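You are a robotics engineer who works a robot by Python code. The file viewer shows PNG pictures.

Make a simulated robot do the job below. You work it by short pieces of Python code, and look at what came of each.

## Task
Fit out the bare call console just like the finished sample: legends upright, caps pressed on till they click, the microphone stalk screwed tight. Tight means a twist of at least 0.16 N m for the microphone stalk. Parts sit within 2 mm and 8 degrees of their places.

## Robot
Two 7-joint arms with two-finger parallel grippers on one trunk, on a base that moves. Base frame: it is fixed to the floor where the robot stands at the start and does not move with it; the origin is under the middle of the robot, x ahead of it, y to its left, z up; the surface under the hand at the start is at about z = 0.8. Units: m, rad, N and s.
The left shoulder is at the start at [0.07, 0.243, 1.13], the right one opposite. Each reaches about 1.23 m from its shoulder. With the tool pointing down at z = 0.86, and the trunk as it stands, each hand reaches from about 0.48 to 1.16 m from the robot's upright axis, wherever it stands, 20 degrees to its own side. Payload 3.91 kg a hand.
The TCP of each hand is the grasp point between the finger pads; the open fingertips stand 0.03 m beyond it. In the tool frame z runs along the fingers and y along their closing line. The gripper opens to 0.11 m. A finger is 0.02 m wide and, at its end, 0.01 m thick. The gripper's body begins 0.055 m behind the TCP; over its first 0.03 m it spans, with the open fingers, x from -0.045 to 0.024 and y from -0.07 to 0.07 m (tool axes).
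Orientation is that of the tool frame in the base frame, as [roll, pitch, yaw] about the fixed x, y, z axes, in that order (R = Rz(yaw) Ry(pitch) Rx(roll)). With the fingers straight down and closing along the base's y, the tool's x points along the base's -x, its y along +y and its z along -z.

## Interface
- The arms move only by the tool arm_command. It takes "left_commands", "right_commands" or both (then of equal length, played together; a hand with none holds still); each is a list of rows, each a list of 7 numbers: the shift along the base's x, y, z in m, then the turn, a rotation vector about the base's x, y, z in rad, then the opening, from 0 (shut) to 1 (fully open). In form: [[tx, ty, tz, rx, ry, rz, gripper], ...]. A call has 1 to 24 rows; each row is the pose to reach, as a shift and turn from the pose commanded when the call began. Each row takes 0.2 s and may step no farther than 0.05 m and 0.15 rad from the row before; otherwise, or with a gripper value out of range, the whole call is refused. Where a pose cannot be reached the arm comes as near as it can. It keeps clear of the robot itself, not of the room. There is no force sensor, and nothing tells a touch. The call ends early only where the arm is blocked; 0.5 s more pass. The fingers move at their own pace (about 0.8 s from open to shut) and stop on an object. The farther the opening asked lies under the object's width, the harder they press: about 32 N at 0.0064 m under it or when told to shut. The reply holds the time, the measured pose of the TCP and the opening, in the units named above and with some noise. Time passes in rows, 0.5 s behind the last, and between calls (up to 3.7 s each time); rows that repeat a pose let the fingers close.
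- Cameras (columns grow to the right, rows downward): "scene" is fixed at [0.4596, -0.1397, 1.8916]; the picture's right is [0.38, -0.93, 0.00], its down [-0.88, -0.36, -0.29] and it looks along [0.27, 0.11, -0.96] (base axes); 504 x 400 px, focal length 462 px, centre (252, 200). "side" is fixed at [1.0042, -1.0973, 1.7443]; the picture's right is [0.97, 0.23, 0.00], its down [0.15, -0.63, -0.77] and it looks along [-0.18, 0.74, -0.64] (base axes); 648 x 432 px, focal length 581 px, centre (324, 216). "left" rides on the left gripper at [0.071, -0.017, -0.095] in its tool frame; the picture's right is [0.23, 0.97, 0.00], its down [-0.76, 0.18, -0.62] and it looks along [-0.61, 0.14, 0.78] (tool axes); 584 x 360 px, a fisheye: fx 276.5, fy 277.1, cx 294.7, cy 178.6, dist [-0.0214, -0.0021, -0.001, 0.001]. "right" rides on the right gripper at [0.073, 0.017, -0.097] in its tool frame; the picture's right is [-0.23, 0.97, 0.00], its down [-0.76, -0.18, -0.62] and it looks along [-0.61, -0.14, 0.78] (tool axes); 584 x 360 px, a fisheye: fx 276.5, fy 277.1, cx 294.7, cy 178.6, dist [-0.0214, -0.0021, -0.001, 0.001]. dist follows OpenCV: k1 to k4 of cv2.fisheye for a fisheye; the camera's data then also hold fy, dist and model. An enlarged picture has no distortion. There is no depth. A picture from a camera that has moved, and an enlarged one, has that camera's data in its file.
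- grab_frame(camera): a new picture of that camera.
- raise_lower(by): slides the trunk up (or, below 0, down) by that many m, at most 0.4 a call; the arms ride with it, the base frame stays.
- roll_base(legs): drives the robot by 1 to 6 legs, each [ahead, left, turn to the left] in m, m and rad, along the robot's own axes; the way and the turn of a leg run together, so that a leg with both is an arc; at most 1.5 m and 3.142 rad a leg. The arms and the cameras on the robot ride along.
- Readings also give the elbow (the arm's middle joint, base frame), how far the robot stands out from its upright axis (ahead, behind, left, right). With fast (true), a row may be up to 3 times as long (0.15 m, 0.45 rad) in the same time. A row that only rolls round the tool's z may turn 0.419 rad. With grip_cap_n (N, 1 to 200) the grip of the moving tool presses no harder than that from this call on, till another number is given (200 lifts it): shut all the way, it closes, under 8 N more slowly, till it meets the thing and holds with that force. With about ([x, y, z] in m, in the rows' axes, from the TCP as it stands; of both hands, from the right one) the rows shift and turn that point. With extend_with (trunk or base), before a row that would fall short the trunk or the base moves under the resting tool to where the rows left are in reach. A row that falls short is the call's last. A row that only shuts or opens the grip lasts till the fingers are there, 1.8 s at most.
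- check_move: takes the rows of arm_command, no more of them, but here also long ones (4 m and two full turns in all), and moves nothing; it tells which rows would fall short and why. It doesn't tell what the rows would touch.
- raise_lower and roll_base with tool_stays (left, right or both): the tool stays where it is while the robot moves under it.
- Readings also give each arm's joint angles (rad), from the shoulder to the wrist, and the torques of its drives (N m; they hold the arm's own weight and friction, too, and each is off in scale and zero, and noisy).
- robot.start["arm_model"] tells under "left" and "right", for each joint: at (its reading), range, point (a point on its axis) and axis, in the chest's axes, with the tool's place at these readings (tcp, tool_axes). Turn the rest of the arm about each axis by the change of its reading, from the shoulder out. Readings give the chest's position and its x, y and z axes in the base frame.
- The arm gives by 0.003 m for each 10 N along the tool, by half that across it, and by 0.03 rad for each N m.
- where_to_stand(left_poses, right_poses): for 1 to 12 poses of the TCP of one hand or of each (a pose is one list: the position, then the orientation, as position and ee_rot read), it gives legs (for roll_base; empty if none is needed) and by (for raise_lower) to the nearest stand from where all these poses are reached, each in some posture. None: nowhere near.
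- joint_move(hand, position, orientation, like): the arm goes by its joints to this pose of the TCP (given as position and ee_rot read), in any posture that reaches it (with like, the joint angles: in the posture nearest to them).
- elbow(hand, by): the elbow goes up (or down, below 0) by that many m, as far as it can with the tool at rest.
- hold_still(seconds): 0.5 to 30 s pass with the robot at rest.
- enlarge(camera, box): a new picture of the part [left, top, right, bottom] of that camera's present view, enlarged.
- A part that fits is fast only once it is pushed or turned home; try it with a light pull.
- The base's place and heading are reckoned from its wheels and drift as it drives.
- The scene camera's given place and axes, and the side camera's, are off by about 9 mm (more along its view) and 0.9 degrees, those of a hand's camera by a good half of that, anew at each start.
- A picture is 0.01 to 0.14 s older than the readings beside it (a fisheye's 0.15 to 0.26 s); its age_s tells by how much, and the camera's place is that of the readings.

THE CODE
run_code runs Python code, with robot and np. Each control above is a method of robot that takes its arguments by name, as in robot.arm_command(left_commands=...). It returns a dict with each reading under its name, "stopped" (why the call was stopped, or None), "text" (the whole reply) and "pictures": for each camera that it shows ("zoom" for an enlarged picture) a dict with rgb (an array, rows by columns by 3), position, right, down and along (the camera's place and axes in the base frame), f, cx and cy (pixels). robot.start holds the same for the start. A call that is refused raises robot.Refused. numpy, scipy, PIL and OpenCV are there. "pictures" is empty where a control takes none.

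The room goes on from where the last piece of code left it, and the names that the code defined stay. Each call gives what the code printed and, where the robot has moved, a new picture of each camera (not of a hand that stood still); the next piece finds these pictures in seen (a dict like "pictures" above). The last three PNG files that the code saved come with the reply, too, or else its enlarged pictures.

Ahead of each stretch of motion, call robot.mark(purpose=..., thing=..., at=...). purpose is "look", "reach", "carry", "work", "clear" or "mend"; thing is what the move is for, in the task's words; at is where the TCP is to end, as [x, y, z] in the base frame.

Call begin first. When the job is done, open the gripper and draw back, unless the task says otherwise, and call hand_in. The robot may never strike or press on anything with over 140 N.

Request:
begin()

```text
The code runs in /workdir/runs/start0.
t: 0.0
left_position: [0.6417, 0.2572, 1.0891]
left_ee_rot: [-3.141, -0.001, -3.141]
left_grip_width: 0.1098
left_joint angles: [1.592, 0.997, -1.272, 2.1, 1.738, -1.834, 1.127]
left_joint torques: [37.9, 0.03, 16.21, 0.53, 0.34, -0.33, -0.03]
left_elbow: [0.3917, 0.6779, 1.15]
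right_position: [0.7165, -0.3463, 1.1276]
right_ee_rot: [3.142, -0.001, 3.141]
right_grip_width: 0.11
right_joint angles: [1.442, 0.983, -1.018, 1.887, -1.504, 2.012, -2.244]
right_joint torques: [43.58, 2.9, 15.63, -1.55, 0.05, 0.28, -0.07]
right_elbow: [0.3958, -0.6757, 1.1057]
trunk travel left (down, up): [-0.575, 0.365]
robot x, y, heading: [-0.002, 0.0002, -0.0]
stands out: [0.782, 0.27, 0.765, 0.772]
chest position: [0.0101, -0.001, 1.1297]
chest axes: [[1.0, 0.0, -0.0089], [0.0, 1.0, 0.0003], [0.0089, -0.0003, 1.0]]
at 0 s; pictures: scene, right, left, side
```

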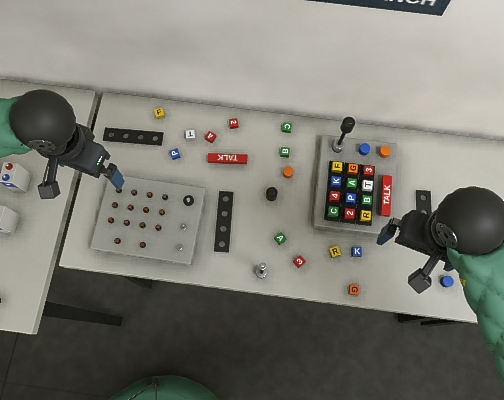

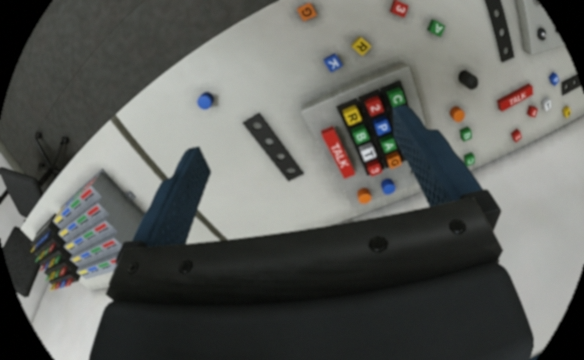

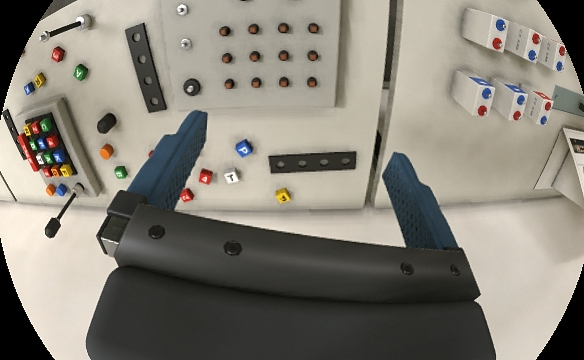

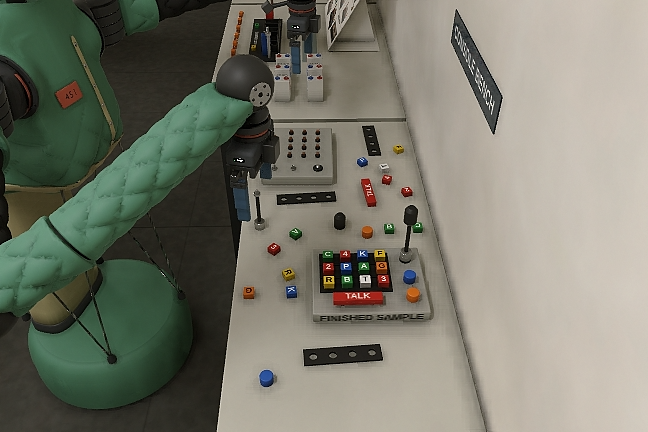

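```python
from PIL import Image
import pickle
print(robot.start.keys())
for k,v in robot.start['pictures'].items(): print(k,{a:b for a,b in v.items() if a!='rgb'})
print(robot.start['arm_model'])
def zoom(cam,box,name):
    r=robot.enlarge(camera=cam,box=box)
    p=r['pictures']['zoom']
    Image.fromarray(p['rgb']).save(name)
    print(name,p['rgb'].shape,{a:b for a,b in p.items() if a!='rgb'})
    return p
z1=zoom('scene',[305,110,415,245],'a.png')
z2=zoom('scene',[85,165,245,275],'b.png')
z3=zoom('side',[295,195,445,330],'c.png')
```

```text
dict_keys(['stopped', 'text', 't', 'left_position', 'left_ee_rot', 'left_grip_width', 'left_joint angles', 'left_joint torques', 'left_elbow', 'right_position', 'right_ee_rot', 'right_grip_width', 'right_joint angles', 'right_joint torques', 'right_elbow', 'trunk travel left (down, up)', 'robot x, y, heading', 'stands out', 'chest position', 'chest axes', 'pictures', 'arm_model'])
scene {'position': array([ 0.4596, -0.1397,  1.8916]), 'right': array([ 0.3797, -0.9251,  0.    ]), 'down': array([-0.8848, -0.3632, -0.2918]), 'along': array([ 0.2699,  0.1108, -0.9565]), 'f': 462.4, 'cx': 252.0, 'cy': 200.0, 'age_s': 0.108}
right {'position': array([ 0.6426, -0.3289,  1.226 ]), 'right': array([ 2.284e-01,  9.736e-01, -4.000e-04]), 'down': array([ 0.7622, -0.1785,  0.6222]), 'along': array([ 0.6057, -0.1424, -0.7828]), 'f': 276.5, 'cx': 294.7, 'cy': 178.6, 'fy': 277.1, 'dist': array([-0.0214, -0.0021, -0.001 ,  0.001 ]), 'model': 'fisheye', 'age_s': 0.207}
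left {'position': array([0.5715, 0.2417, 1.1837]), 'right': array([-0.2258,  0.9741,  0.0012]), 'down': array([0.7616, 0.1758, 0.6236]), 'along': array([ 0.6073,  0.1418, -0.7817]), 'f': 276.5, 'cx': 294.7, 'cy': 178.6, 'fy': 277.1, 'dist': array([-0.0214, -0.0021, -0.001 ,  0.001 ]), 'model': 'fisheye', 'age_s': 0.193}
side {'position': array([ 1.0042, -1.0973,  1.7443]), 'right': array([0.9729, 0.2312, 0.    ]), 'down': array([ 0.1489, -0.6266, -0.765 ]), 'along': array([-0.1769,  0.7443, -0.644 ]), 'f': 580.6, 'cx': 324.0, 'cy': 216.0, 'age_s': 0.109}
{'left': {'at': [1.59226, 0.99623, -1.27182, 2.10015, 1.73782, -1.83399, 1.12713], 'range': [[-1.15192, 2.96706], [-0.40143, 2.56563], [-2.56563, 2.56563], [0.03491, 2.51327], [-2.86234, 2.86234], [-2.00713, 2.00713], [-3.00197, 3.00197]], 'point': [[0.06, 0.1562, 0.0012], [0.06, 0.2428, 0.0012], [0.1481, 0.379, 0.0039], [0.3832, 0.6775, 0.0219], [0.4809, 0.5553, 0.071], [0.6201, 0.2593, 0.1617], [0.621, 0.2593, 0.1067]], 'axis': [[0.0, -1.0, 0.0003], [-0.0304, 0.0003, 0.9995], [-0.5433, -0.8394, -0.0163], [0.2762, -0.1603, -0.9476], [-0.41, 0.8721, -0.267], [-0.9031, -0.4292, -0.0152], [-0.0168, 0.0, 0.9999]], 'slides': [False, False, False, False, False, False, False], 'tcp': [0.6233, 0.2593, -0.0283], 'tool_axes': [[-0.9999, 0.0, -0.0168], [0.0, 1.0, 0.0], [0.0168, 0.0, -0.9999]]}, 'right': {'at': [1.44199, 0.98279, -1.01753, 1.88722, -1.50465, 2.01184, -2.2438], 'range': [[-1.15192, 2.96706], [-0.40143, 2.56563], [-2.56563, 2.56563], [0.03491, 2.51327], [-2.86234, 2.86234], [-2.00713, 2.00713], [-3.00197, 3.00197]], 'point': [[0.06, -0.1556, 0.0013], [0.06, -0.2422, 0.0013], [0.1493, -0.3772, -0.0094], [0.3862, -0.6747, -0.0182], [0.5033, -0.5855, 0.0541], [0.6922, -0.3454, 0.202], [0.6931, -0.3454, 0.147]], 'axis':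 [[0.0, -1.0, 0.0003], [-0.1196, -0.0003, -0.9928], [0.5507, -0.8321, -0.0661], [-0.3323, -0.2912, 0.8971], [0.5564, 0.7075, 0.4357], [-0.7819, 0.6233, -0.0137], [0.0168, -0.0008, -0.9999]], 'slides': [False, False, False, False, False, False, False], 'tcp': [0.6954, -0.3455, 0.0121], 'tool_axes': [[-0.9999, -0.0001, -0.0168], [-0.0001, 1.0, -0.0008], [0.0168, -0.0008, -0.9999]]}}
a.png (400, 504, 3) {'position': array([ 0.4596, -0.1397,  1.8916]), 'right': array([ 0.3797, -0.9251,  0.    ]), 'down': array([-0.8848, -0.3632, -0.2918]), 'along': array([ 0.2699,  0.1108, -0.9565]), 'f': 1370.1, 'cx': -68.0, 'cy': 266.7, 'age_s': 0.108}
b.png (400, 504, 3) {'position': array([ 0.4596, -0.1397,  1.8916]), 'right': array([ 0.3797, -0.9251,  0.    ]), 'down': array([-0.8848, -0.3632, -0.2918]), 'along': array([ 0.2699,  0.1108, -0.9565]), 'f': 1456.6, 'cx': 526.0, 'cy': 137.0, 'age_s': 0.108}
c.png (432, 648, 3) {'position': array([ 1.0042, -1.0973,  1.7443]), 'right': array([0.9729, 0.2312, 0.    ]), 'down': array([ 0.1489, -0.6266, -0.765 ]), 'along': array([-0.1769,  0.7443, -0.644 ]), 'f': 1858.0, 'cx': 176.8, 'cy': 67.2, 'age_s': 0.109}
at 0 s; pictures: a.png, b.png, c.png
```

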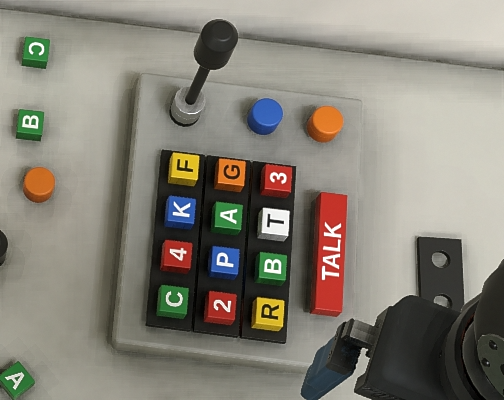

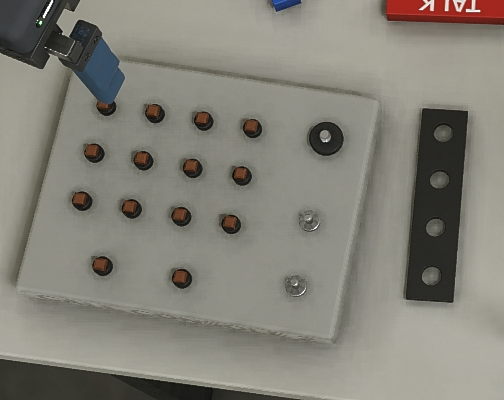

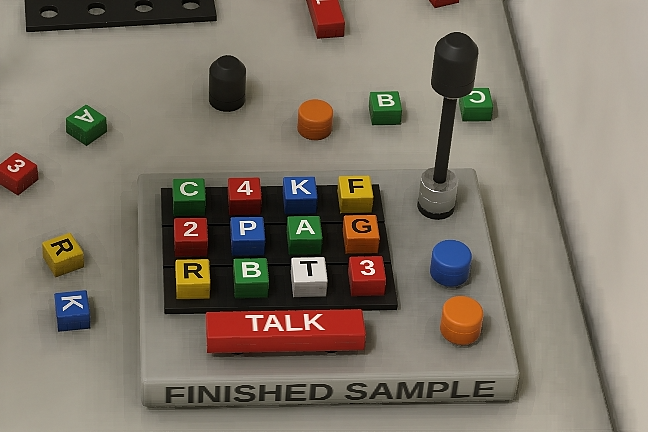

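```python
z4=zoom('scene',[140,95,250,180],'a.png')
z5=zoom('scene',[240,215,375,305],'b.png')
z6=zoom('side',[230,110,350,250],'c.png')
```

```text
a.png (400, 504, 3) {'position': array([ 0.4596, -0.1397,  1.8916]), 'right': array([ 0.3797, -0.9251,  0.    ]), 'down': array([-0.8848, -0.3632, -0.2918]), 'along': array([ 0.2699,  0.1108, -0.9565]), 'f': 2118.7, 'cx': 513.2, 'cy': 486.4, 'age_s': 0.108}
b.png (400, 504, 3) {'position': array([ 0.4596, -0.1397,  1.8916]), 'right': array([ 0.3797, -0.9251,  0.    ]), 'down': array([-0.8848, -0.3632, -0.2918]), 'along': array([ 0.2699,  0.1108, -0.9565]), 'f': 1726.3, 'cx': 44.8, 'cy': -24.0, 'age_s': 0.108}
c.png (432, 648, 3) {'position': array([ 1.0042, -1.0973,  1.7443]), 'right': array([0.9729, 0.2312, 0.    ]), 'down': array([ 0.1489, -0.6266, -0.765 ]), 'along': array([-0.1769,  0.7443, -0.644 ]), 'f': 1791.7, 'cx': 428.9, 'cy': 327.1, 'age_s': 0.109}
at 0 s; pictures: a.png, b.png, c.png
```

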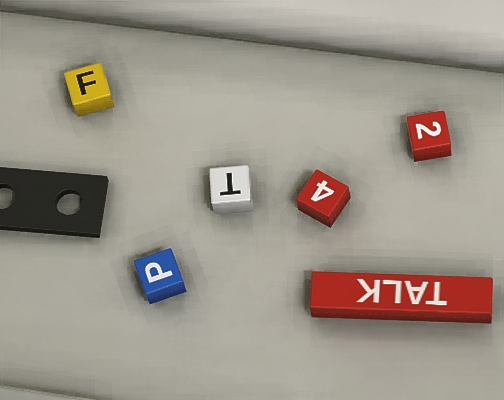

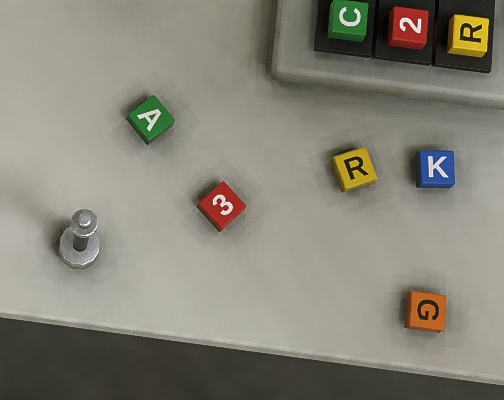

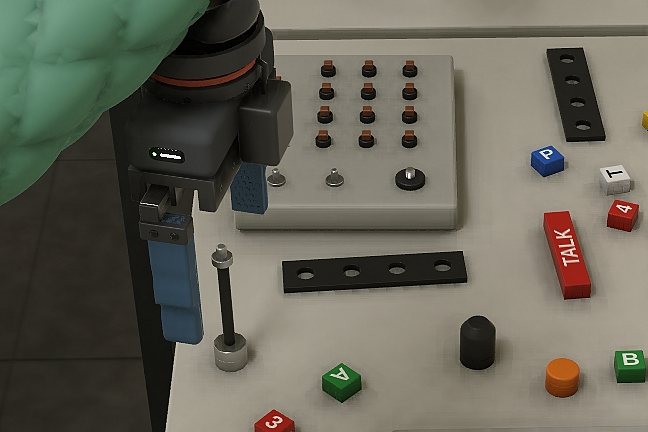

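```python
z7=zoom('side',[340,115,440,245],'a.png')
z8=zoom('left',[10,0,200,150],'b.png')
z9=zoom('left',[150,0,370,130],'c.png')
```

```text
a.png (432, 648, 3) {'position': array([ 1.0042, -1.0973,  1.7443]), 'right': array([0.9729, 0.2312, 0.    ]), 'down': array([ 0.1489, -0.6266, -0.765 ]), 'along': array([-0.1769,  0.7443, -0.644 ]), 'f': 1929.5, 'cx': 104.7, 'cy': 335.6, 'age_s': 0.109}
b.png (584, 584, 3) {'position': array([0.5715, 0.2417, 1.1837]), 'right': array([-0.2258,  0.9741,  0.0012]), 'down': array([0.7616, 0.1758, 0.6236]), 'along': array([ 0.6073,  0.1418, -0.7817]), 'f': 286.8, 'cx': 614.9, 'cy': 614.9, 'age_s': 0.193}
c.png (584, 584, 3) {'position': array([0.5715, 0.2417, 1.1837]), 'right': array([-0.2258,  0.9741,  0.0012]), 'down': array([0.7616, 0.1758, 0.6236]), 'along': array([ 0.6073,  0.1418, -0.7817]), 'f': 560.6, 'cx': 397.3, 'cy': 586.5, 'age_s': 0.193}
at 0 s; pictures: a.png, b.png, c.png
```

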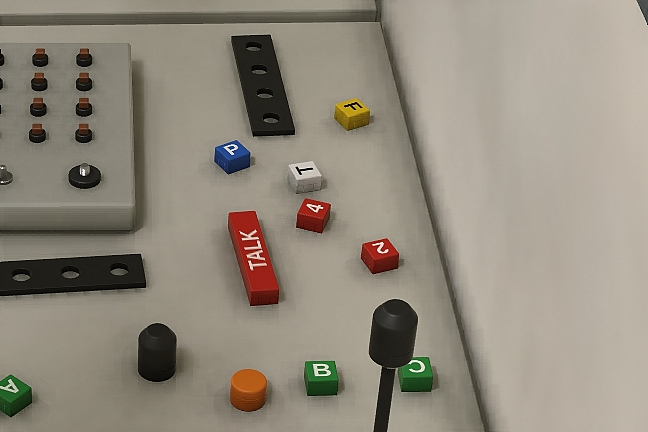

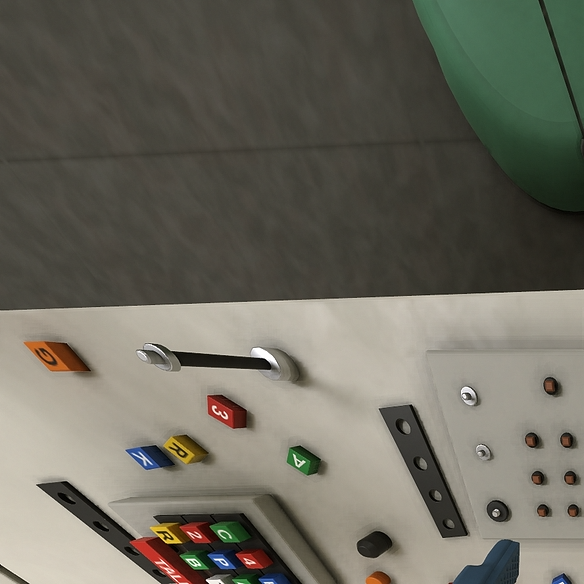

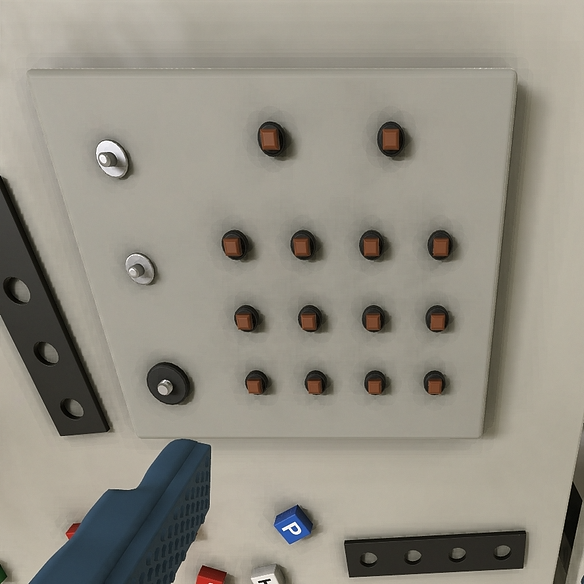

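```python
import cv2, os
from scipy.spatial.transform import Rotation as Rot
from scipy.optimize import least_squares
np.set_printoptions(precision=4,suppress=True,linewidth=160)
def camR(p): 
    M=np.array([p['right'],p['down'],p['along']],float)
    u,s,vt=np.linalg.svd(M); return u@vt
def proj(p,X):
    X=np.atleast_2d(X); c=(X-p['position'])@camR(p).T
    if p.get('model')=='fisheye':
        r=np.hypot(c[:,0],c[:,1]); th=np.arctan2(r,c[:,2]); k=p['dist']
        td=th*(1+k[0]*th**2+k[1]*th**4+k[2]*th**6+k[3]*th**8)
        s=td/np.maximum(r,1e-12)
        return np.c_[p['f']*c[:,0]*s+p['cx'],p['fy']*c[:,1]*s+p['cy']]
    return np.c_[p['f']*c[:,0]/c[:,2]+p['cx'],p['f']*c[:,1]/c[:,2]+p['cy']]
def ray(p,uv):
    uv=np.atleast_2d(np.array(uv,float))
    if p.get('model')=='fisheye':
        x=(uv[:,0]-p['cx'])/p['f']; y=(uv[:,1]-p['cy'])/p['fy']; td=np.hypot(x,y); th=td.copy(); k=p['dist']
        for _ in range(10): th=td/(1+k[0]*th**2+k[1]*th**4+k[2]*th**6+k[3]*th**8)
        s=np.sin(th)/np.maximum(td,1e-12); c=np.c_[x*s,y*s,np.cos(th)]
    else:
        c=np.c_[(uv[:,0]-p['cx'])/p['f'],(uv[:,1]-p['cy'])/p['f'],np.ones(len(uv))]
    d=c@camR(p); return d/np.linalg.norm(d,axis=1,keepdims=True)
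def onz(p,uv,z):
    d=ray(p,uv); t=(z-p['position'][2])/d[:,2]; return p['position']+d*t[:,None]
def tri(obs):
    A=np.zeros((3,3));b=np.zeros(3)
    for p,uv in obs:
        d=ray(p,uv)[0];M=np.eye(3)-np.outer(d,d);A+=M;b+=M@p['position']
    X=np.linalg.solve(A,b)
    return X,[round(float(np.linalg.norm(np.cross(ray(p,uv)[0],X-p['position']))),4) for p,uv in obs]
def ortho(p,x0,x1,y0,y1,z,res):
    xs=np.arange(x1,x0,-res); ys=np.arange(y1,y0,-res)
    Y,X=np.meshgrid(ys,xs); P=np.c_[X.ravel(),Y.ravel(),np.full(X.size,z)]
    uv=proj(p,P).reshape(X.shape+(2,)).astype(np.float32)
    return cv2.remap(p['rgb'],uv[...,0]-.5,uv[...,1]-.5,cv2.INTER_CUBIC)
S0=robot.start['pictures']
print('stud',tri([(z2,(326,135)),(z6,(410,171)),(z9,(165,387))]))
print('stem r0c3',tri([(z2,(253,125)),(z6,(409,131)),(z9,(256,386))]))
print('stem r0c0',tri([(z6,(409,63)),(z9,(434,386))]))
print('P',tri([(z4,(160,270)),(z6,(548,155)),(z9,(293,528))]))
print('A',tri([(z5,(150,117)),(z6,(341,377)),(z8,(299,461))]))
print('stalk top',tri([(z5,(85,218)),(z6,(220,247)),(z8,(141,355))]))
print('sampleF',tri([(z1,(184,166)),(z3,(355,186))]))
print('sampleC',tri([(z1,(173,299)),(z3,(188,188))]))
print('sampleR',tri([(z1,(269,312)),(z3,(192,270))]))
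print('sample3',tri([(z1,(278,177)),(z3,(367,268))]))
im=ortho(S0['scene'],0.45,1.15,-0.6,0.5,0.8,0.001)
Image.fromarray(im).save('a.png')
```

```text
stud (array([0.7019, 0.1276, 0.855 ]), [0.0096, 0.0057, 0.0129])
stem r0c3 (array([0.6875, 0.1799, 0.8602]), [0.0099, 0.0049, 0.0127])
stem r0c0 (array([0.6644, 0.2828, 0.8697]), [0.0075, 0.0075])
P (array([0.8029, 0.2124, 0.832 ]), [0.007, 0.0011, 0.0069])
A (array([ 0.7063, -0.1043,  0.8172]), [0.0095, 0.0089, 0.015])
stalk top (array([ 0.6151, -0.0942,  0.9166]), [0.009, 0.0127, 0.0175])
sampleF (array([ 0.9078, -0.1746,  0.8622]), [0.0026, 0.0026])
sampleC (array([ 0.7981, -0.2036,  0.8636]), [0.0016, 0.0016])
sampleR (array([ 0.8175, -0.2762,  0.8616]), [0.0018, 0.0018])
sample3 (array([ 0.9279, -0.2477,  0.8608]), [0.0023, 0.0023])
at 0 s; pictures: a.png
```

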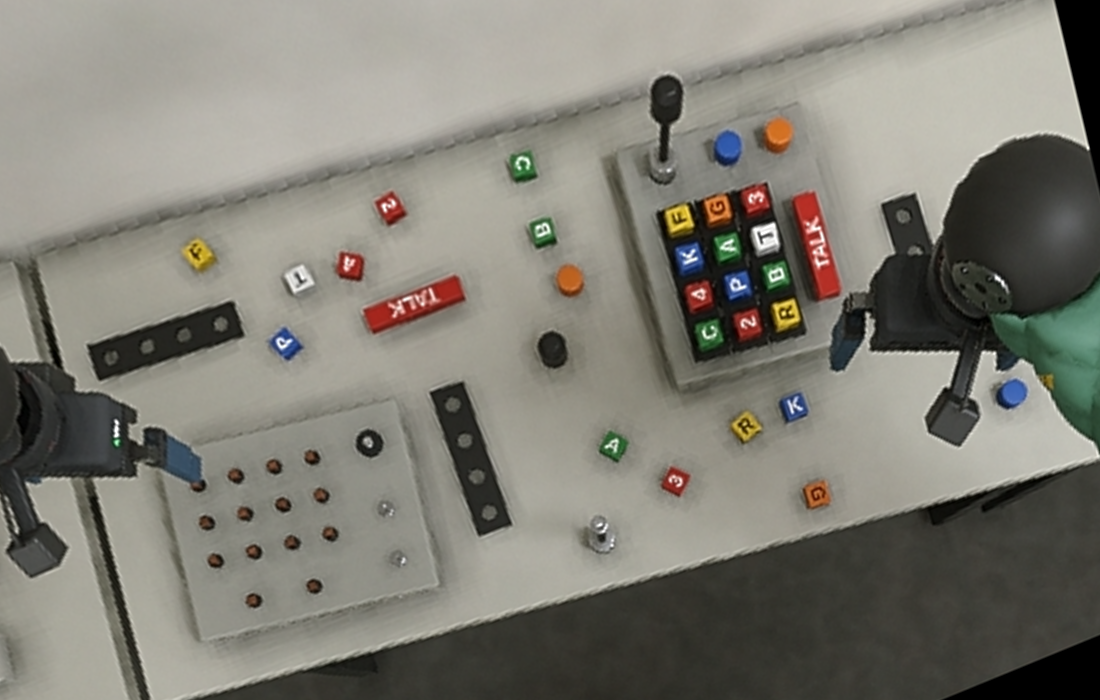

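```python
import time
def Z(cam,box):
    r=robot.enlarge(camera=cam,box=[int(b) for b in box]); return r['pictures']['zoom']
t0=time.time()
r=robot.enlarge(camera='scene',box=[100,180,184,247]); print({k:v for k,v in r.items() if k!='pictures'}); print(time.time()-t0)
def stitch(cam,x0,y0,x1,y1,w,h,k=6):
    base=S0[cam]; W=(x1-x0)*k;H=(y1-y0)*k
    out=np.zeros((H,W,3),np.uint8)
    P=dict(base); P['f']=base['f']*k; P['cx']=(base['cx']-x0)*k; P['cy']=(base['cy']-y0)*k
    for yy in range(y0,y1,h-4):
        for xx in range(x0,x1,w-4):
            Hh,Ww=base['rgb'].shape[:2]
            bx=min(xx,Ww-w);by=min(yy,Hh-h)
            p=Z(cam,[bx,by,bx+w,by+h])
            s=P['f']/p['f']
            M=np.array([[s,0,P['cx']-s*p['cx']+.5*s-.5],[0,s,P['cy']-s*p['cy']+.5*s-.5]])
            wimg=cv2.warpAffine(p['rgb'],M,(W,H),flags=cv2.INTER_LINEAR)
            m=np.zeros(p['rgb'].shape[:2],np.uint8);m[4:-4,4:-4]=255
            m=cv2.warpAffine(m,M,(W,H))>250
            out[m]=wimg[m]
    P['rgb']=out;return P
HS=stitch('scene',60,90,480,310,84,66)
HD=stitch('side',220,110,470,400,108,72)
print(time.time()-t0,HS['rgb'].shape,HD['rgb'].shape)
Image.fromarray(HS['rgb']).save('a.png');Image.fromarray(HD['rgb']).save('b.png')
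```

```text
{'stopped': None, 'text': '5.97 times; it has an f, cx and cy of its own', '5.97 times; it has an f, cx and cy of its own': ''}
1.1643989086151123
37.39811038970947 (1320, 2520, 3) (1740, 1500, 3)
at 0 s; pictures: b.png
```

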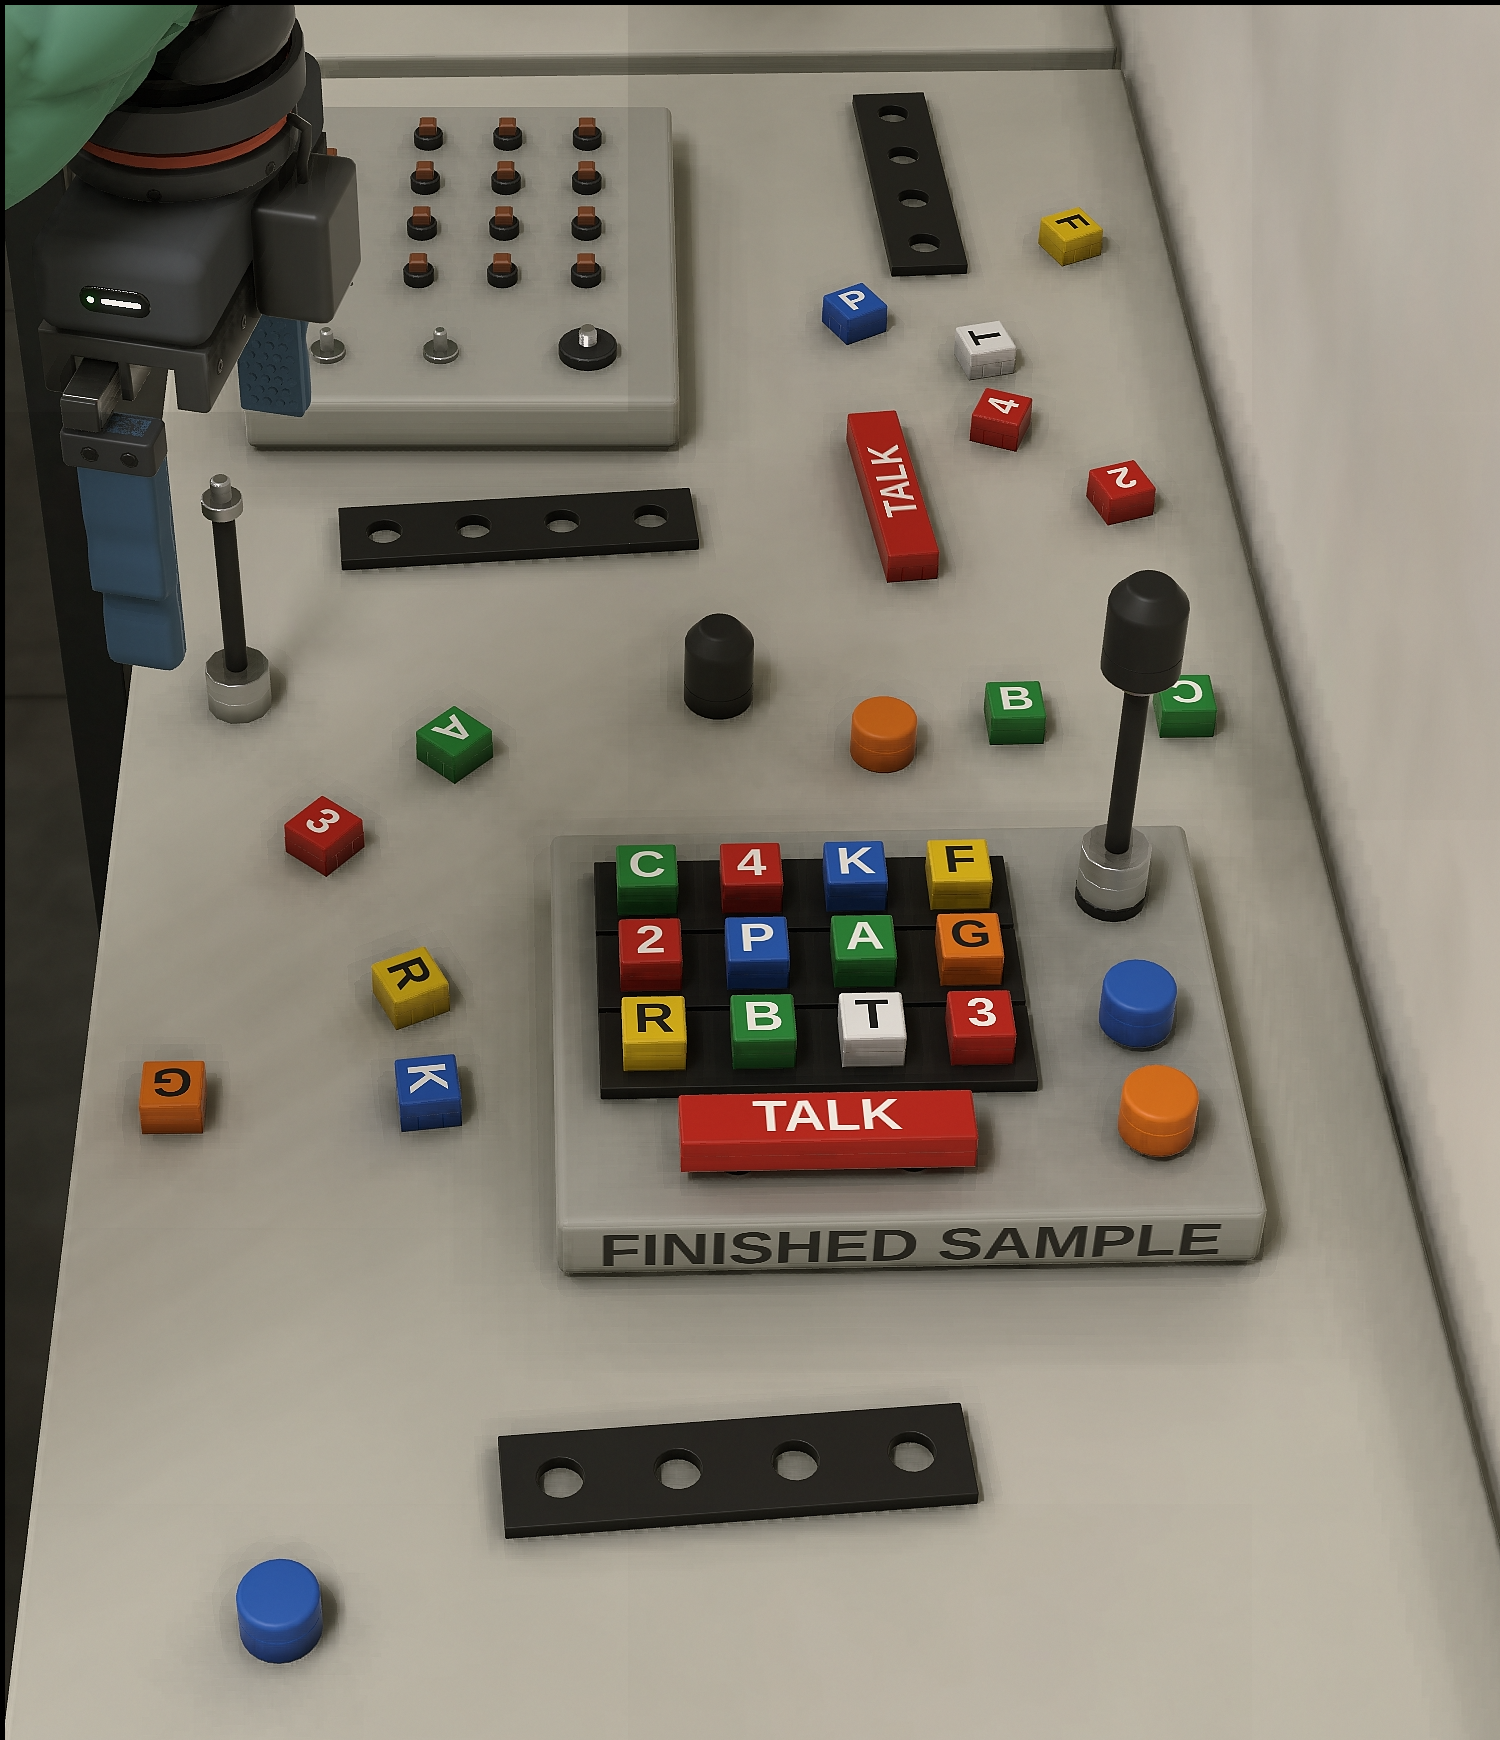

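```python
Image.fromarray(HS['rgb'][:, :1260]).save('a.png');Image.fromarray(HS['rgb'][:,1260:]).save('b.png')
r=robot.grab_frame(camera='left'); print({k:v for k,v in r.items() if k!='pictures'}); print({k:v for k,v in r['pictures']['left'].items() if k!='rgb'})
r=robot.grab_frame(camera='left'); print({k:v for k,v in r['pictures']['left'].items() if k!='rgb'})
print([m for m in dir(robot) if not m.startswith('_')])
```

```text
{'stopped': None, 'text': 'taken', 'taken': ''}
{'position': array([0.5715, 0.2417, 1.1837]), 'right': array([-0.2258,  0.9741,  0.0012]), 'down': array([0.7616, 0.1758, 0.6236]), 'along': array([ 0.6073,  0.1418, -0.7817]), 'f': 276.5, 'cx': 294.7, 'cy': 178.6, 'fy': 277.1, 'dist': array([-0.0214, -0.0021, -0.001 ,  0.001 ]), 'model': 'fisheye', 'age_s': 0.193}
{'position': array([0.5715, 0.2417, 1.1837]), 'right': array([-0.2258,  0.9741,  0.0012]), 'down': array([0.7616, 0.1758, 0.6236]), 'along': array([ 0.6073,  0.1418, -0.7817]), 'f': 276.5, 'cx': 294.7, 'cy': 178.6, 'fy': 277.1, 'dist': array([-0.0214, -0.0021, -0.001 ,  0.001 ]), 'model': 'fisheye', 'age_s': 0.193}
['Refused', 'start']
at 0 s; pictures: a.png, b.png
```

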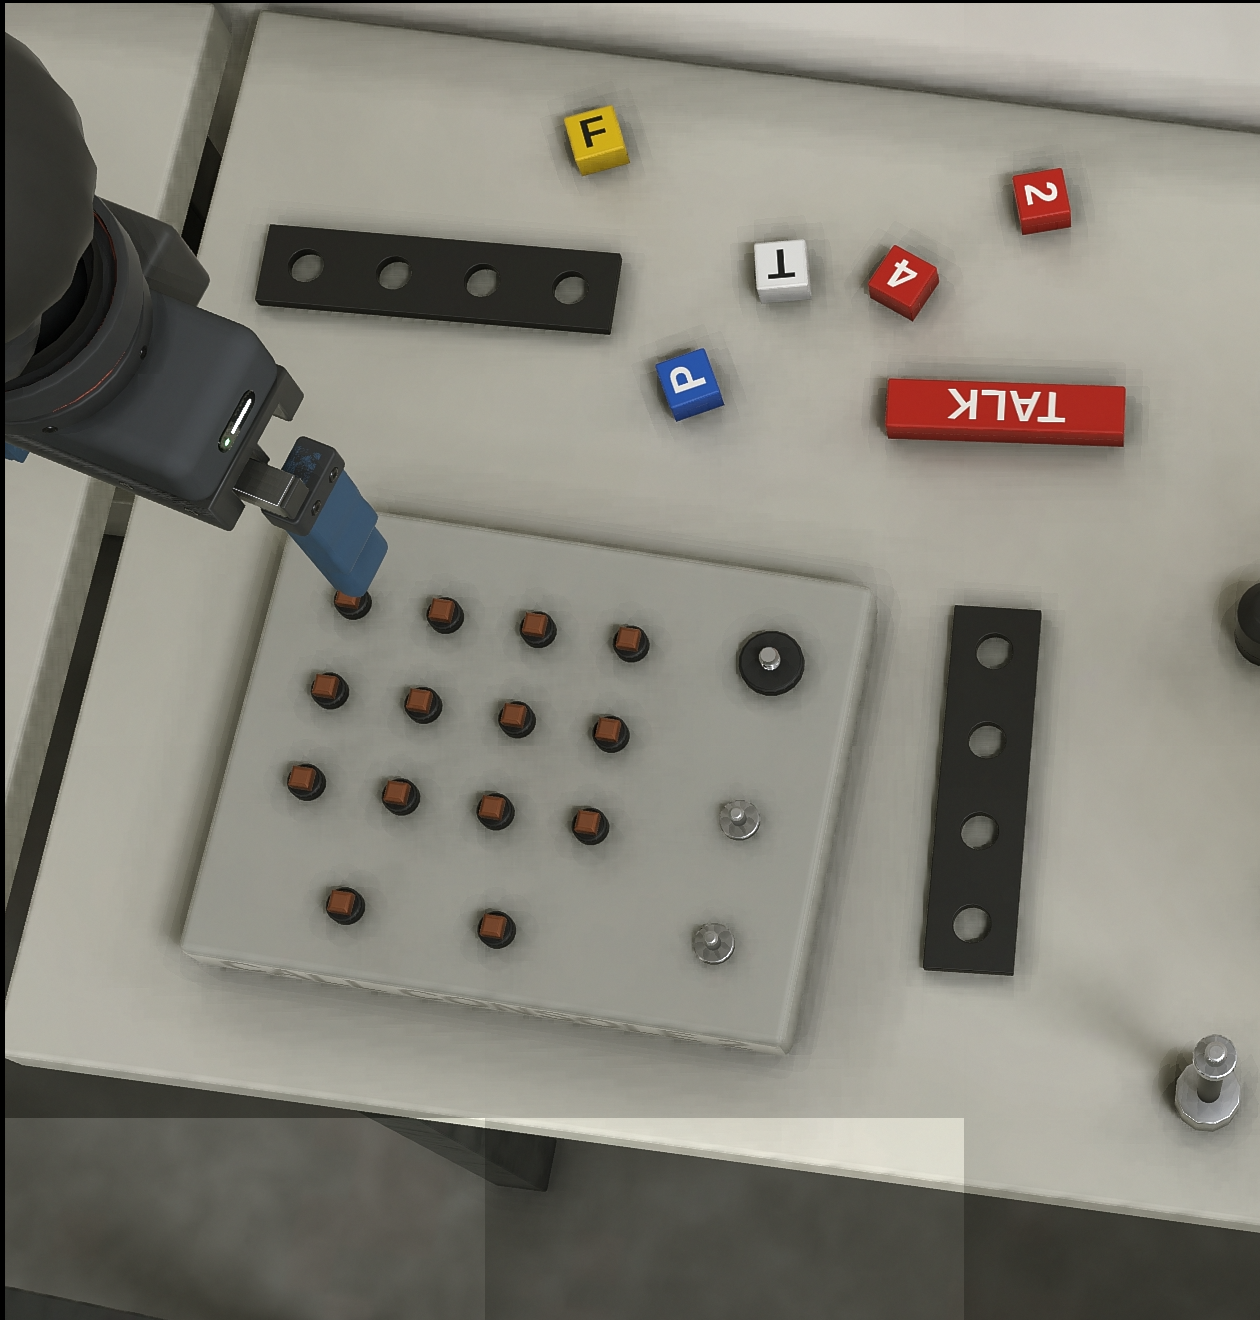

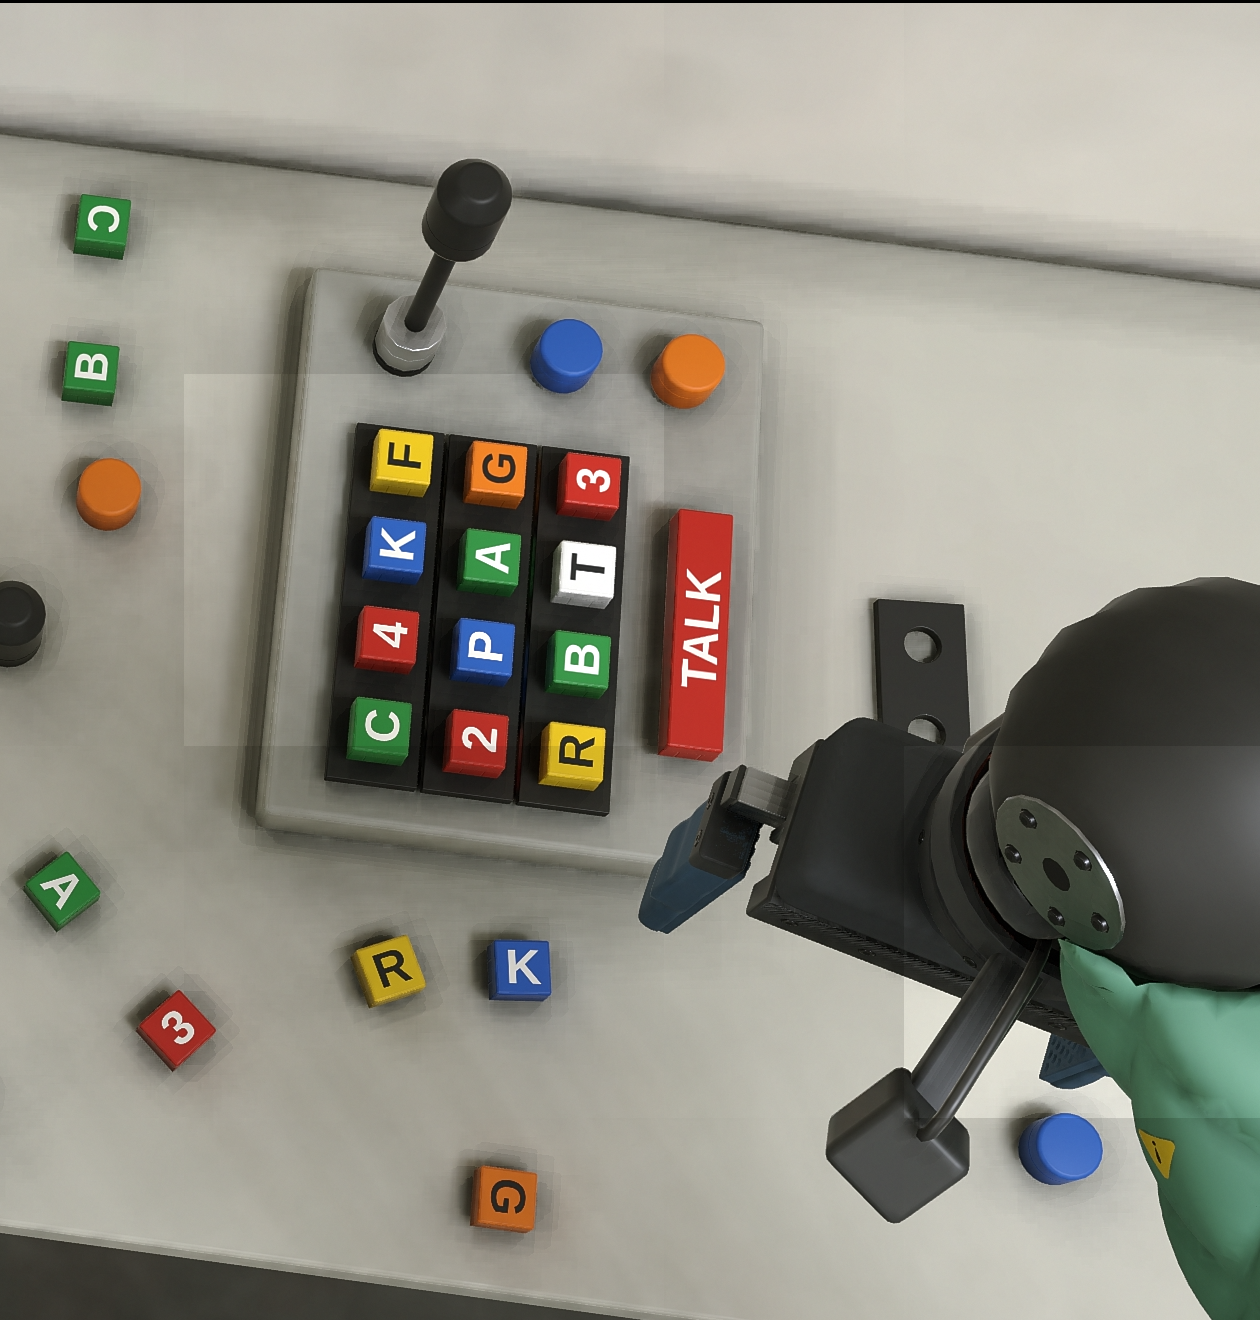

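```python
def sv(p,n): Image.fromarray(p['rgb'] if isinstance(p,dict) else p).save(n)
def meta(p): return {a:b for a,b in p.items() if a in('f','cx','cy')}
L0=[Z('left',b) for b in ([170,0,270,100],[240,0,340,100],[170,100,310,210],[260,110,400,210],[120,10,200,120],[30,0,130,110])]
for p in L0: print(meta(p))
def tile(ps,n=3):
    ims=[p['rgb'] if isinstance(p,dict) else p for p in ps]
    while len(ims)%n: ims.append(np.zeros_like(ims[0]))
    return np.vstack([np.hstack(ims[i:i+n]) for i in range(0,len(ims),n)])
sv(tile(L0),'a.png')
R0=[Z('right',b) for b in ([290,0,390,90],[320,80,420,200],[230,100,320,190],[420,0,530,100],[440,70,584,170],[150,80,250,200])]
for p in R0: print(meta(p))
sv(tile(R0),'b.png')
```

```text
{'f': 1066.3, 'cx': 654.7, 'cy': 895.9}
{'f': 1209.1, 'cx': 317.2, 'cy': 937.1}
{'f': 1043.2, 'cx': 524.4, 'cy': 392.8}
{'f': 1080.5, 'cx': 139.2, 'cy': 371.4}
{'f': 915.3, 'cx': 868.3, 'cy': 789.4}
{'f': 315.3, 'cx': 676.0, 'cy': 676.0}
{'f': 1233.8, 'cx': 38.9, 'cy': 993.2}
{'f': 1196.0, 'cx': -71.5, 'cy': 483.9}
{'f': 1715.0, 'cx': 421.5, 'cy': 511.4}
{'f': 553.1, 'cx': -279.9, 'cy': 706.5}
{'f': 276.7, 'cx': -9.6, 'cy': 593.3}
{'f': 1160.4, 'cx': 743.0, 'cy': 484.1}
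at 0 s; pictures: a.png, b.png
```

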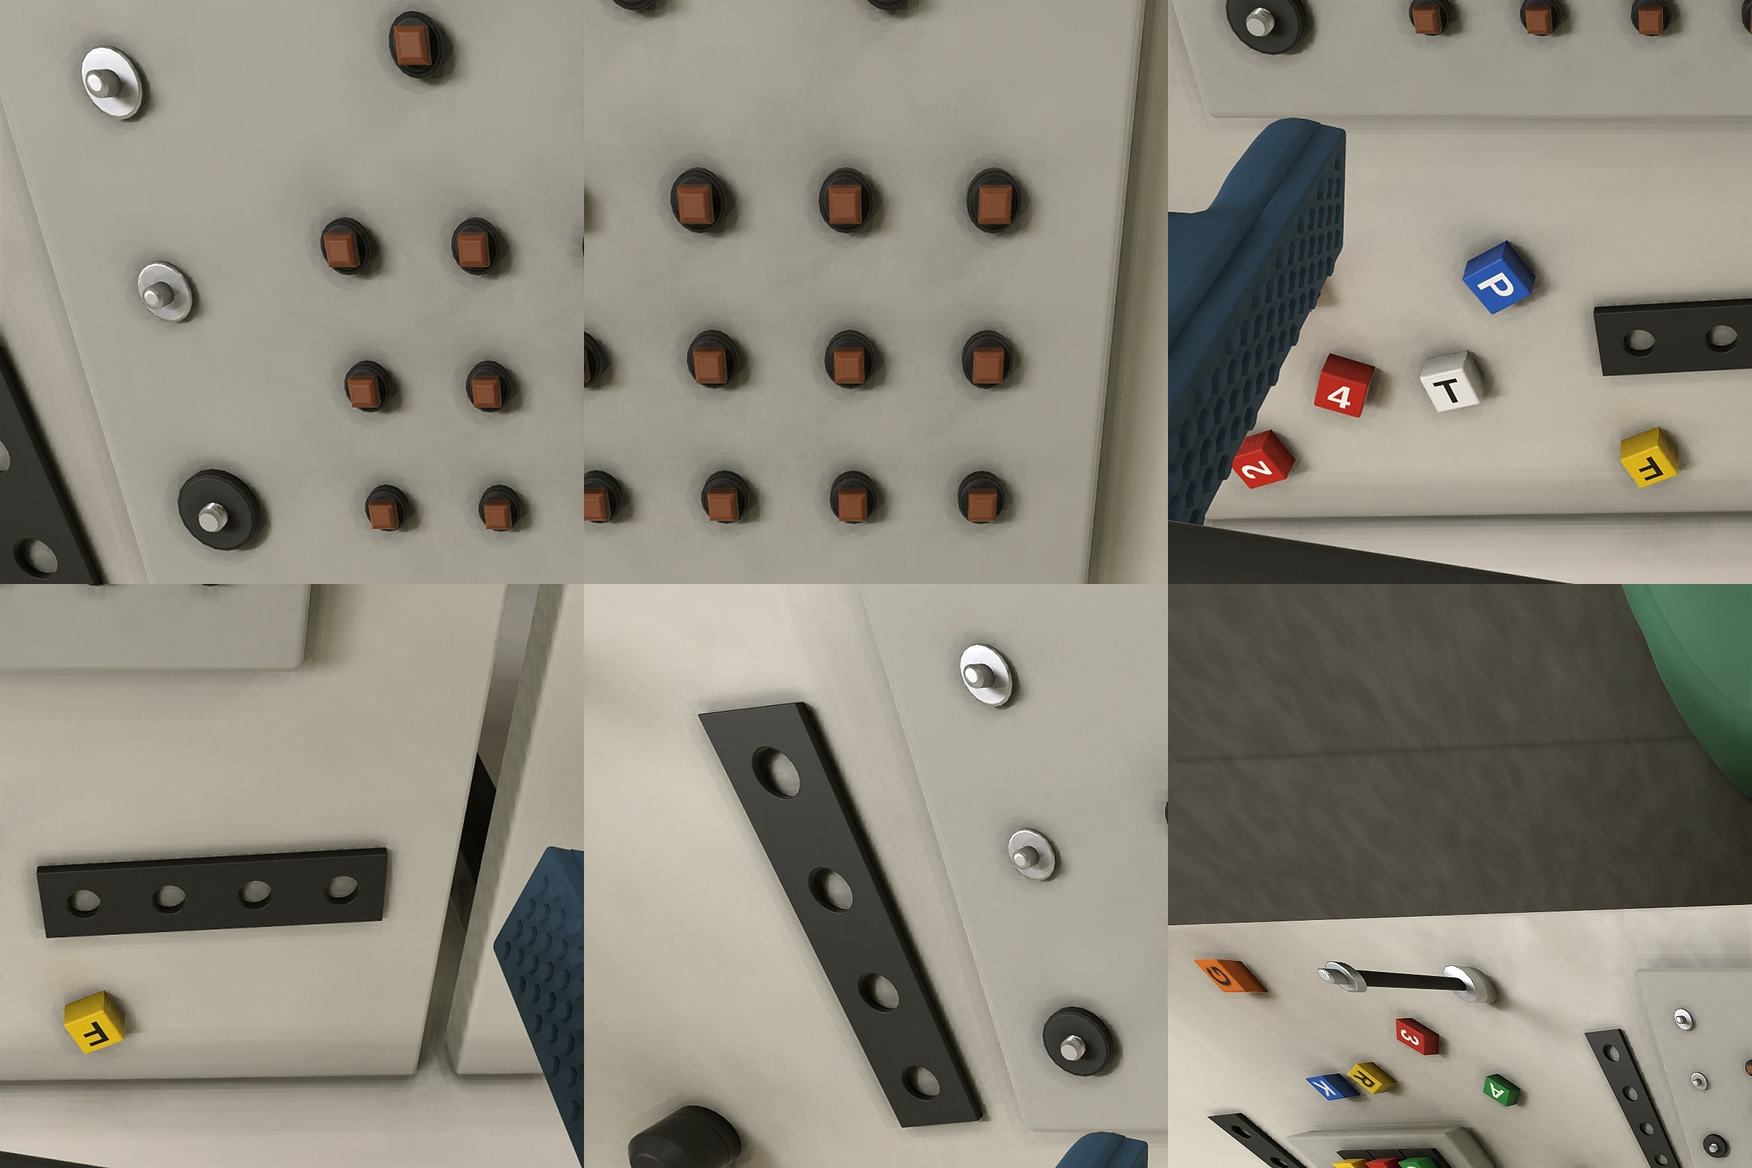

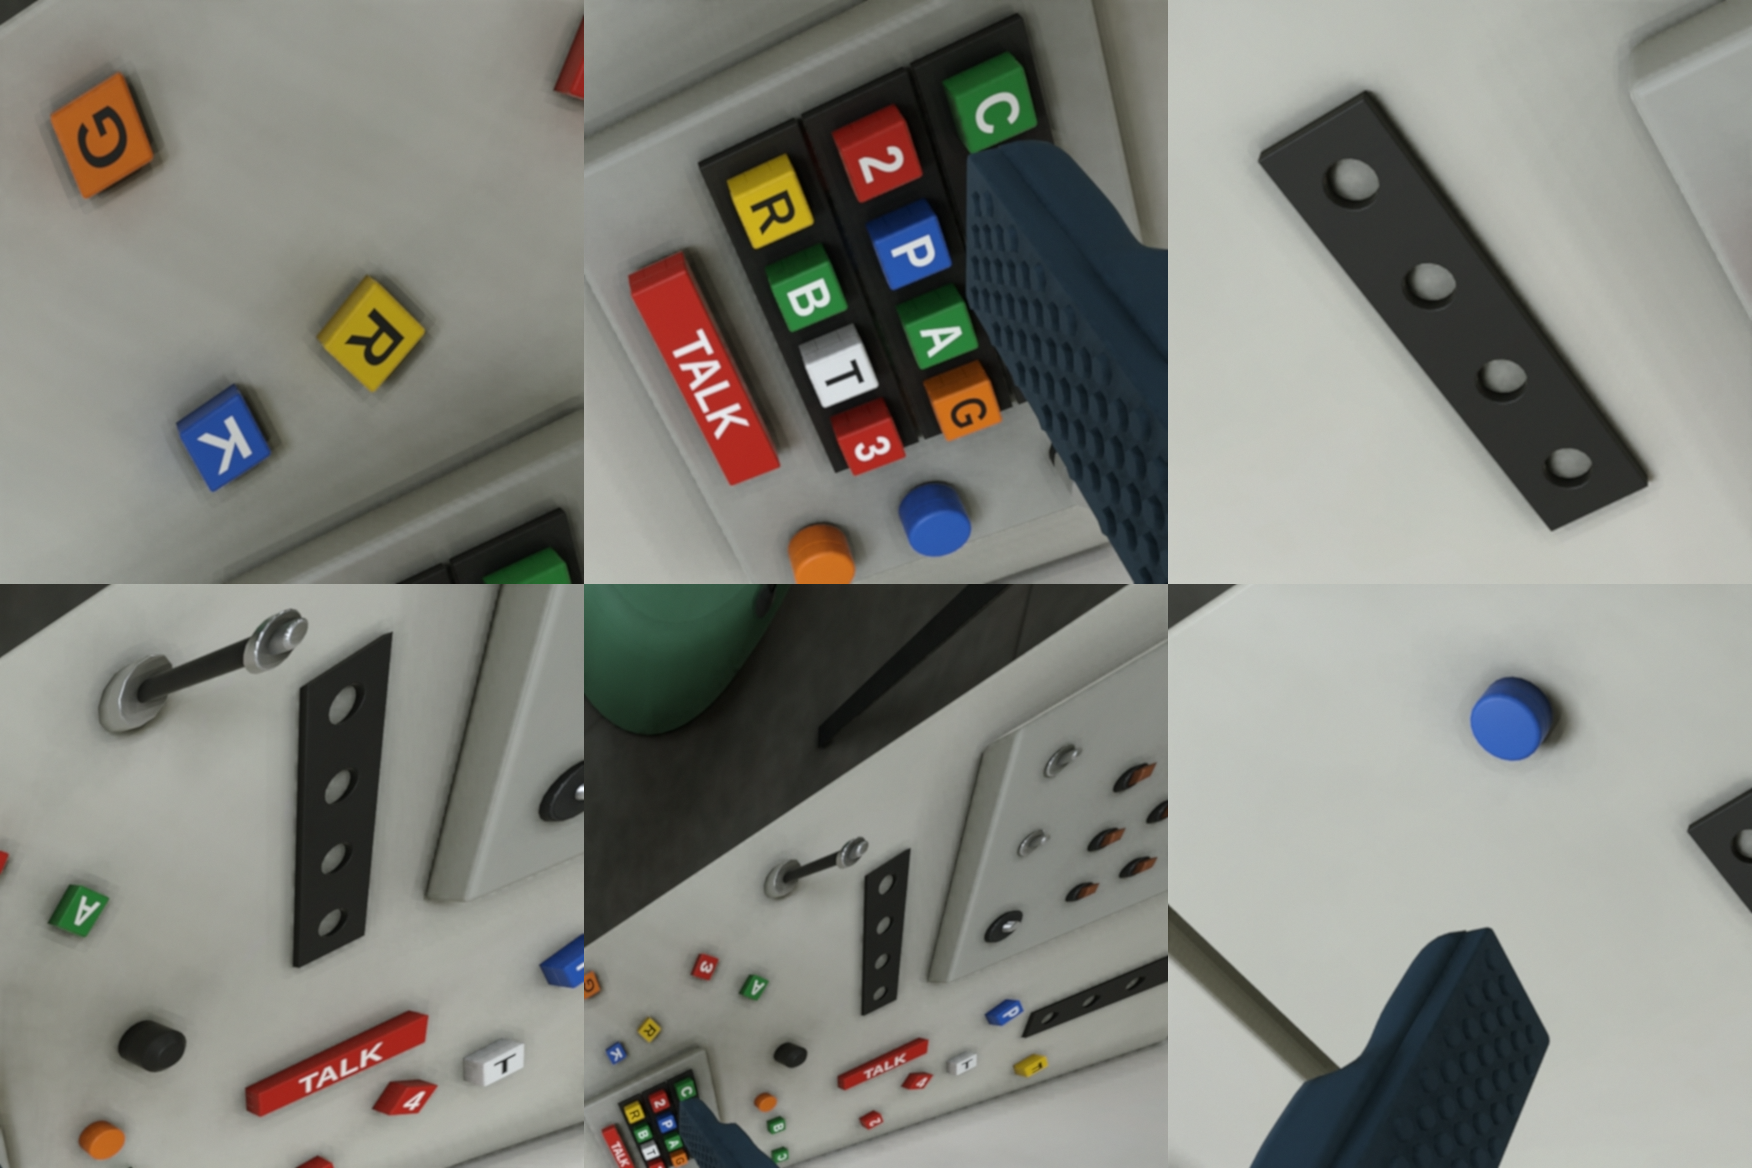

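```python
FL=[Z('left',b) for b in ([165,100,225,160],[365,135,425,195])]
FR=[Z('right',b) for b in ([165,135,225,195],[370,95,430,155])]
for p in FL+FR: print(meta(p))
def bright(p,g=0.6): return (255*(p['rgb']/255.)**g).astype(np.uint8)
sv(tile([bright(p) for p in FL+FR],2),'a.png')
```

```text
{'f': 2174.7, 'cx': 1145.8, 'cy': 712.5}
{'f': 2178.6, 'cx': -555.8, 'cy': 410.2}
{'f': 2178.6, 'cx': 1133.6, 'cy': 409.7}
{'f': 2117.5, 'cx': -594.4, 'cy': 748.0}
at 0 s; pictures: a.png
```

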